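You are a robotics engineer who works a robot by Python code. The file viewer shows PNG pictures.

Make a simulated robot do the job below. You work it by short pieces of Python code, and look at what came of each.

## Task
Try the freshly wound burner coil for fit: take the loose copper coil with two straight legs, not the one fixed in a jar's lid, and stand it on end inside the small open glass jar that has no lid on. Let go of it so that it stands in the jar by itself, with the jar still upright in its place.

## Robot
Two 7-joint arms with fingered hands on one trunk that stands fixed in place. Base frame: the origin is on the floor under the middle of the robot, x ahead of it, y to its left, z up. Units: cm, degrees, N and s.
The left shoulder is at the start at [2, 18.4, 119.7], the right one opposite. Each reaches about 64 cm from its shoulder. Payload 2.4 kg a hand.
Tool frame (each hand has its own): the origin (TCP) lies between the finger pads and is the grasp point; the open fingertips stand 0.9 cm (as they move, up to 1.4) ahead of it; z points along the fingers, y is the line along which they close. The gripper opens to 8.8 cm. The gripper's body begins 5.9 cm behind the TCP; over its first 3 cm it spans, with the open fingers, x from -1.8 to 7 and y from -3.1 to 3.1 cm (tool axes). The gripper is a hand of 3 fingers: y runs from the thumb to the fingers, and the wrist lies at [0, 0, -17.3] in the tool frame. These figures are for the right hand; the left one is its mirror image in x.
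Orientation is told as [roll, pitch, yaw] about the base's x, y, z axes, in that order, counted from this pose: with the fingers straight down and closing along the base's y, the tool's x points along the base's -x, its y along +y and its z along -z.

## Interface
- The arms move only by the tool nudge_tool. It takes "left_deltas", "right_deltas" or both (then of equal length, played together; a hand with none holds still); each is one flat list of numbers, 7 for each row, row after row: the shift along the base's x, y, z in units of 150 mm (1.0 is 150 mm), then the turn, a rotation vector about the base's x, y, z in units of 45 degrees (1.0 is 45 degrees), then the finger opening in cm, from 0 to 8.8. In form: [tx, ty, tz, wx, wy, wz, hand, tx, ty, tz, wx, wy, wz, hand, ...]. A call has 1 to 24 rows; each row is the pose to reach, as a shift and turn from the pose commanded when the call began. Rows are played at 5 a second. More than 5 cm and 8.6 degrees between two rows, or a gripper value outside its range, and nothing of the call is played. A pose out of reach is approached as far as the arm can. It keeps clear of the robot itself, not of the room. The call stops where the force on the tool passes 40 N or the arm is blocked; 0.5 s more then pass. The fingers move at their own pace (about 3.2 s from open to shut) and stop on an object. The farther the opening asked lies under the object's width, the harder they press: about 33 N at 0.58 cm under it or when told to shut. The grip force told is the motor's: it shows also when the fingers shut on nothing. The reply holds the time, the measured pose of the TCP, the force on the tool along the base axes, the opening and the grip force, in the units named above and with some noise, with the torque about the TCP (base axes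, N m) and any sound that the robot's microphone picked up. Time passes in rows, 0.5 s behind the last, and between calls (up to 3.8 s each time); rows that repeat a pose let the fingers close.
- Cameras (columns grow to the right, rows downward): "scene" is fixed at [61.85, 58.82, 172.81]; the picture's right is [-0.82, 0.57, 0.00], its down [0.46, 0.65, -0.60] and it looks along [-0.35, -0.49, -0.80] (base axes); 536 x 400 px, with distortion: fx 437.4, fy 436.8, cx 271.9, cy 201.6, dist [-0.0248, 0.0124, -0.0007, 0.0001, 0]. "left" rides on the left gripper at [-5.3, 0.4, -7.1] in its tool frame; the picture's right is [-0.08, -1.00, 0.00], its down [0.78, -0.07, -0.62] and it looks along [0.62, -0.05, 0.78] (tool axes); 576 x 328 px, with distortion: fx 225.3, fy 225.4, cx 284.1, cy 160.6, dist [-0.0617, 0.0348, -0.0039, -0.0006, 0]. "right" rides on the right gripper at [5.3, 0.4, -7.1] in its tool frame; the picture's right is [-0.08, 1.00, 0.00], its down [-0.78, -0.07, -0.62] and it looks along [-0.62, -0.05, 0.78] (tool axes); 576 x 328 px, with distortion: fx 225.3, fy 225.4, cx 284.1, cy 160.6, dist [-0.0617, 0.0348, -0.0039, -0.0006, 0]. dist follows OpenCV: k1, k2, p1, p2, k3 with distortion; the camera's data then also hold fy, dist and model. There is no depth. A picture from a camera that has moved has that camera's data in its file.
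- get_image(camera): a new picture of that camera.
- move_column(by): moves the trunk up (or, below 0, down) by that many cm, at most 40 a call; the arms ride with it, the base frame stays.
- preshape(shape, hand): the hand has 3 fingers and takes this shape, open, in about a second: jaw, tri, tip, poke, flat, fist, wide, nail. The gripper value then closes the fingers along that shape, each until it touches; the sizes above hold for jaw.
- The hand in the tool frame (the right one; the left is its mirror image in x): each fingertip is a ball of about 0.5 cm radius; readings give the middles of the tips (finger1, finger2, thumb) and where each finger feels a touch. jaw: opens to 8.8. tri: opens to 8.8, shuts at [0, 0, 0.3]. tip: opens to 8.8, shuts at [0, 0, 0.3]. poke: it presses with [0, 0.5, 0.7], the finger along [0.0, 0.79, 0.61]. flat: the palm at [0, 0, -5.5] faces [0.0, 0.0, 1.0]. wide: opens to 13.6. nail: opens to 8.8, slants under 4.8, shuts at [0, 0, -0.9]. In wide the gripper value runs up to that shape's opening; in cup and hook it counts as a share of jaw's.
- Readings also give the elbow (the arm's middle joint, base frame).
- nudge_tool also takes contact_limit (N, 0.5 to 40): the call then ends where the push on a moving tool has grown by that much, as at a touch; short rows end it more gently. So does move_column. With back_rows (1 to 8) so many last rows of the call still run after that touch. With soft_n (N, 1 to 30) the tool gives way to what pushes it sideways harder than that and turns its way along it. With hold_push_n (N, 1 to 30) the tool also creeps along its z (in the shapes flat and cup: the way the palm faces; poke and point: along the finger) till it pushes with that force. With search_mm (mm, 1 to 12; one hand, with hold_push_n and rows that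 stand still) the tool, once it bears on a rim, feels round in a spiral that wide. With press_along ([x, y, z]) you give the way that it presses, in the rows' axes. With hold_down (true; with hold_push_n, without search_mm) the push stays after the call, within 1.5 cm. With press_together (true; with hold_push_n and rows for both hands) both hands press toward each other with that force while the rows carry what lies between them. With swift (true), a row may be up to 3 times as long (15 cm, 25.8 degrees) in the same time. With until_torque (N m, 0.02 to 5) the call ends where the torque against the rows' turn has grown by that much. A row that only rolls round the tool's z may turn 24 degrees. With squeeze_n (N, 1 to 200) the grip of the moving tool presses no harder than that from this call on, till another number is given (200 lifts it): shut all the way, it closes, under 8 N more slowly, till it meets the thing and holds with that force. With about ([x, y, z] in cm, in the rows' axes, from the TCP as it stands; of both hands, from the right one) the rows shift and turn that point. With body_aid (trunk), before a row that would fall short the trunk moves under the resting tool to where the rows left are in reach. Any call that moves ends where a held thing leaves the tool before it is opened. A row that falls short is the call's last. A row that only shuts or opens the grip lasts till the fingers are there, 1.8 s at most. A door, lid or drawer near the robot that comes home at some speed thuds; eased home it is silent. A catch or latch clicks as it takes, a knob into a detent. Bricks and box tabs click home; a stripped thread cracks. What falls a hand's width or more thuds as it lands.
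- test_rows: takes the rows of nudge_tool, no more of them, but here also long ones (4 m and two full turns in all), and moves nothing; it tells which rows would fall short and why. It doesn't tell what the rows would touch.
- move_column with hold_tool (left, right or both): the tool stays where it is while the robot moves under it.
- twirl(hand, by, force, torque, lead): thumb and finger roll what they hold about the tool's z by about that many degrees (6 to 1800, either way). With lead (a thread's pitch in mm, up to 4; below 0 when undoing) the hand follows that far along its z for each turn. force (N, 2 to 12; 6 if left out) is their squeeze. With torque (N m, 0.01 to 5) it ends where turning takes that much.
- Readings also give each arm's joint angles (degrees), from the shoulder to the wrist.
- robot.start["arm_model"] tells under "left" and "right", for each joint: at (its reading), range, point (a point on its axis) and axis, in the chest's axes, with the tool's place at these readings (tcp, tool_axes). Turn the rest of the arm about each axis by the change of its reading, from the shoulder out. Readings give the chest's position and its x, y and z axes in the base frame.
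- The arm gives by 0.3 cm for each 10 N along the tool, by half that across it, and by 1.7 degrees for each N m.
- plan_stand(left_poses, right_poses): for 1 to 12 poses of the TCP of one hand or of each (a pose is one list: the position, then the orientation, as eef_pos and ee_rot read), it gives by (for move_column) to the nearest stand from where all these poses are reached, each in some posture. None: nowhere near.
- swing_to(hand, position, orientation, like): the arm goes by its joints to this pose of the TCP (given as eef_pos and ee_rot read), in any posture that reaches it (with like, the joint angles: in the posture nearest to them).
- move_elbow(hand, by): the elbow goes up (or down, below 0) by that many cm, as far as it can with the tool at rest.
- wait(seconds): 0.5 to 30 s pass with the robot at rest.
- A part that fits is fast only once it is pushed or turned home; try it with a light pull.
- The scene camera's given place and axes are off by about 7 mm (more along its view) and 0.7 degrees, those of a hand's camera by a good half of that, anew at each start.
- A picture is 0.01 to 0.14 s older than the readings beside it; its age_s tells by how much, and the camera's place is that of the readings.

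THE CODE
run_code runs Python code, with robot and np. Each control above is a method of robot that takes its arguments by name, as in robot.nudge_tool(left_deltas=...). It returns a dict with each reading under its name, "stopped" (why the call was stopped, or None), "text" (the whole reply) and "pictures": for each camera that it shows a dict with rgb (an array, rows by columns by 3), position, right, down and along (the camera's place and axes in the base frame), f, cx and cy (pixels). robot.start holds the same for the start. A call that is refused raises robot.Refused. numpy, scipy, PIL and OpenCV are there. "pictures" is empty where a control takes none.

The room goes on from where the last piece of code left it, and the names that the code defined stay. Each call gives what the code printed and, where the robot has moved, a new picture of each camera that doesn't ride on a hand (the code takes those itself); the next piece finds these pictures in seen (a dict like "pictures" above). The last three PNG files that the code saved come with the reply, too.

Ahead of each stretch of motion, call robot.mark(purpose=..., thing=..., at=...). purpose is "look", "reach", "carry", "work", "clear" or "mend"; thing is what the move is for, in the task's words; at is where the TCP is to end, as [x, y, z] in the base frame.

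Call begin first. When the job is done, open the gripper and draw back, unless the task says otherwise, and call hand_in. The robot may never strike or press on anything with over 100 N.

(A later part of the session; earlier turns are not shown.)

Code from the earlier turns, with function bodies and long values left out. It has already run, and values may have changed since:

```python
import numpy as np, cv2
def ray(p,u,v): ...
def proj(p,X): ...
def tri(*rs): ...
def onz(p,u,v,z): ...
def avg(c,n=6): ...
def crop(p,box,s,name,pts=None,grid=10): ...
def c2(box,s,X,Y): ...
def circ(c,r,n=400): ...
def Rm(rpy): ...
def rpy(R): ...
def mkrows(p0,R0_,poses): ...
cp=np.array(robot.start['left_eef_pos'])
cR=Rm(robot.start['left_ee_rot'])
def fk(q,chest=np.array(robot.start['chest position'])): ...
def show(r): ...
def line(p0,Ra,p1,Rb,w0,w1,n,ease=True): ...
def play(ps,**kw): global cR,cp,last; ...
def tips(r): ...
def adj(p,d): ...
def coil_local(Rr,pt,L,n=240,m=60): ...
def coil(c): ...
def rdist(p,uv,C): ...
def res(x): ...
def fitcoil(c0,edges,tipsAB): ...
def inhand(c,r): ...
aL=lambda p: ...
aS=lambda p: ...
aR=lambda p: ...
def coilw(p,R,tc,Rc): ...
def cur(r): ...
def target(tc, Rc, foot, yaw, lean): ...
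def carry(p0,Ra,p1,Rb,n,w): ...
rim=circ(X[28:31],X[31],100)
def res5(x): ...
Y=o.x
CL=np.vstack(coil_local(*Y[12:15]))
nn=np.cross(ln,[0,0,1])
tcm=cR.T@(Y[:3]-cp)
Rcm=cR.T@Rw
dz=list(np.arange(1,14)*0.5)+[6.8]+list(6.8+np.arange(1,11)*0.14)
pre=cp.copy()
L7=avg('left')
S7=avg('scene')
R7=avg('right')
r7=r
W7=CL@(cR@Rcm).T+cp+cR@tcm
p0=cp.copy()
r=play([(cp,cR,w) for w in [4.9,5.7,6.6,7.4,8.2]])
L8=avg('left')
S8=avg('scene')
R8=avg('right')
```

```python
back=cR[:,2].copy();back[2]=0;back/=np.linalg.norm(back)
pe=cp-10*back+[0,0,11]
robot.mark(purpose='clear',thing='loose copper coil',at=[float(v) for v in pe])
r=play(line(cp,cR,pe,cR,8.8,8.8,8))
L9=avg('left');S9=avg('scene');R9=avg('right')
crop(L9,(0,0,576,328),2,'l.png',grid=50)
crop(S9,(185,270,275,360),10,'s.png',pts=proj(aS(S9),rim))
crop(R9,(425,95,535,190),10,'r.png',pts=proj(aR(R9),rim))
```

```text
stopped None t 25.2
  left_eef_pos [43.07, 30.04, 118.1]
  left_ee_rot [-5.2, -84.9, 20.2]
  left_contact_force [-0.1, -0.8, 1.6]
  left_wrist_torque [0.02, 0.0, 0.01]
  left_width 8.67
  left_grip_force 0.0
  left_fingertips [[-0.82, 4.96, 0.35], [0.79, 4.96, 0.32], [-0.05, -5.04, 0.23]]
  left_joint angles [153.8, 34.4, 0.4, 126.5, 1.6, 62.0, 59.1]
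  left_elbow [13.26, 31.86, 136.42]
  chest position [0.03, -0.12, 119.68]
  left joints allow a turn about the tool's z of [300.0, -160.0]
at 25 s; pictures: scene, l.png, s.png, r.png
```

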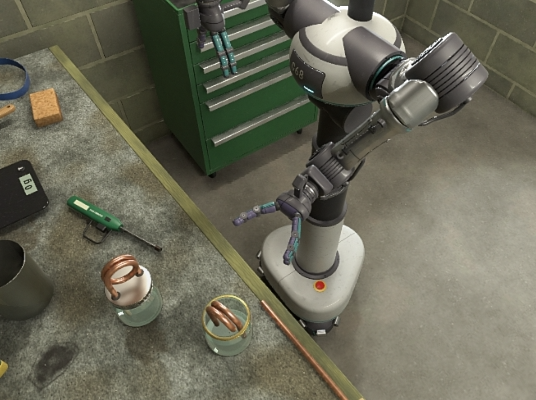

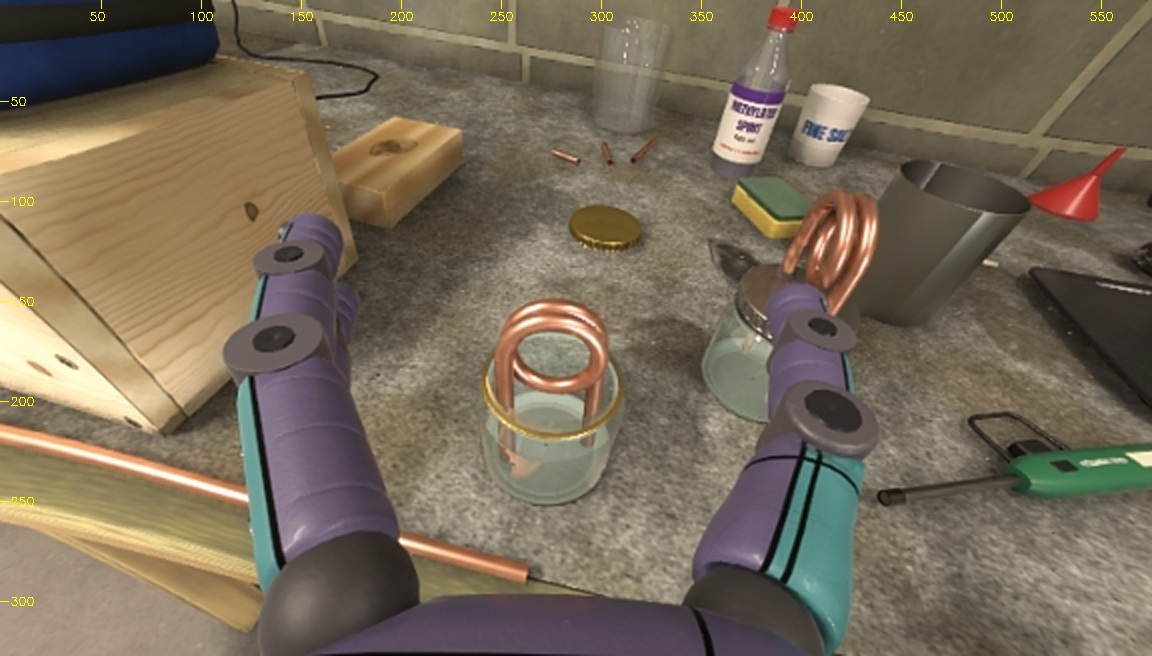

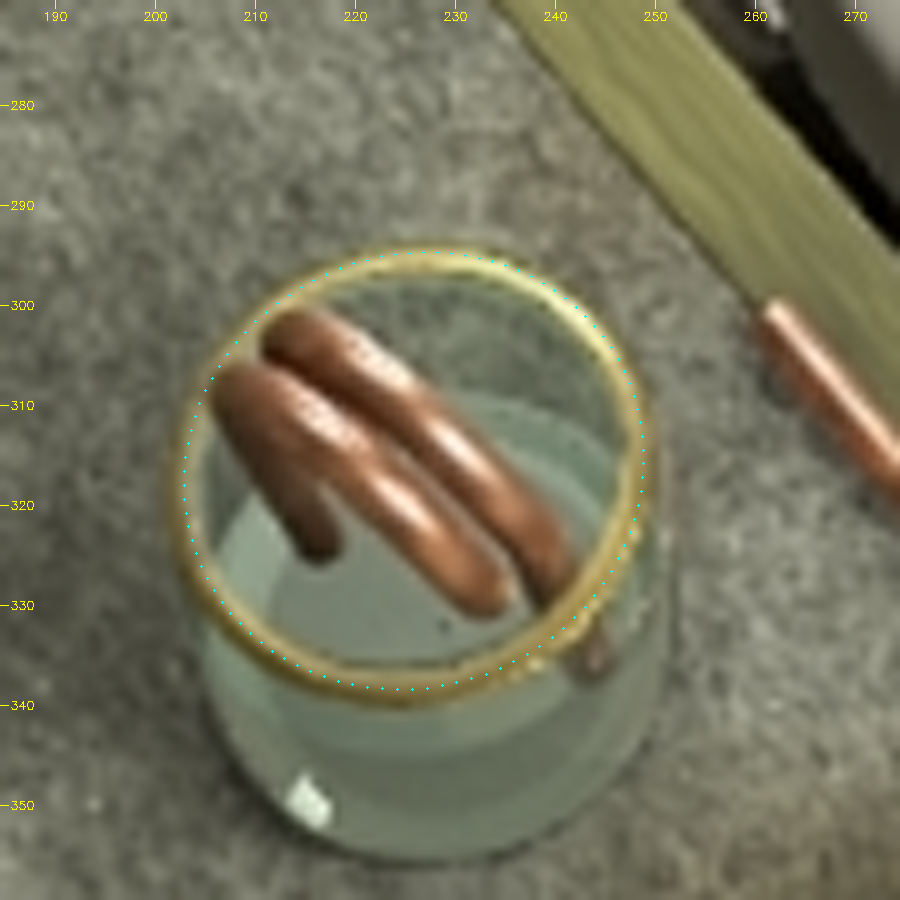

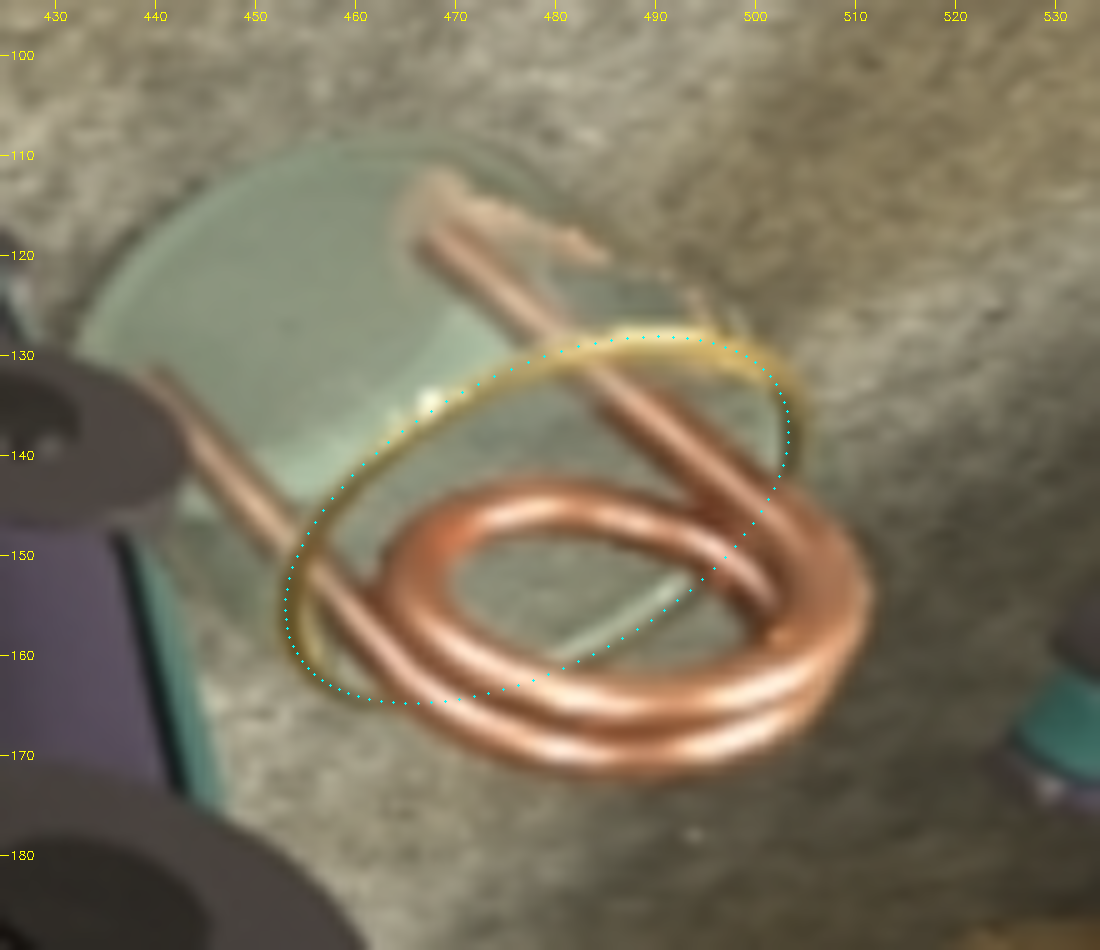

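Request:
hand_in()

```text
Handed in.
```

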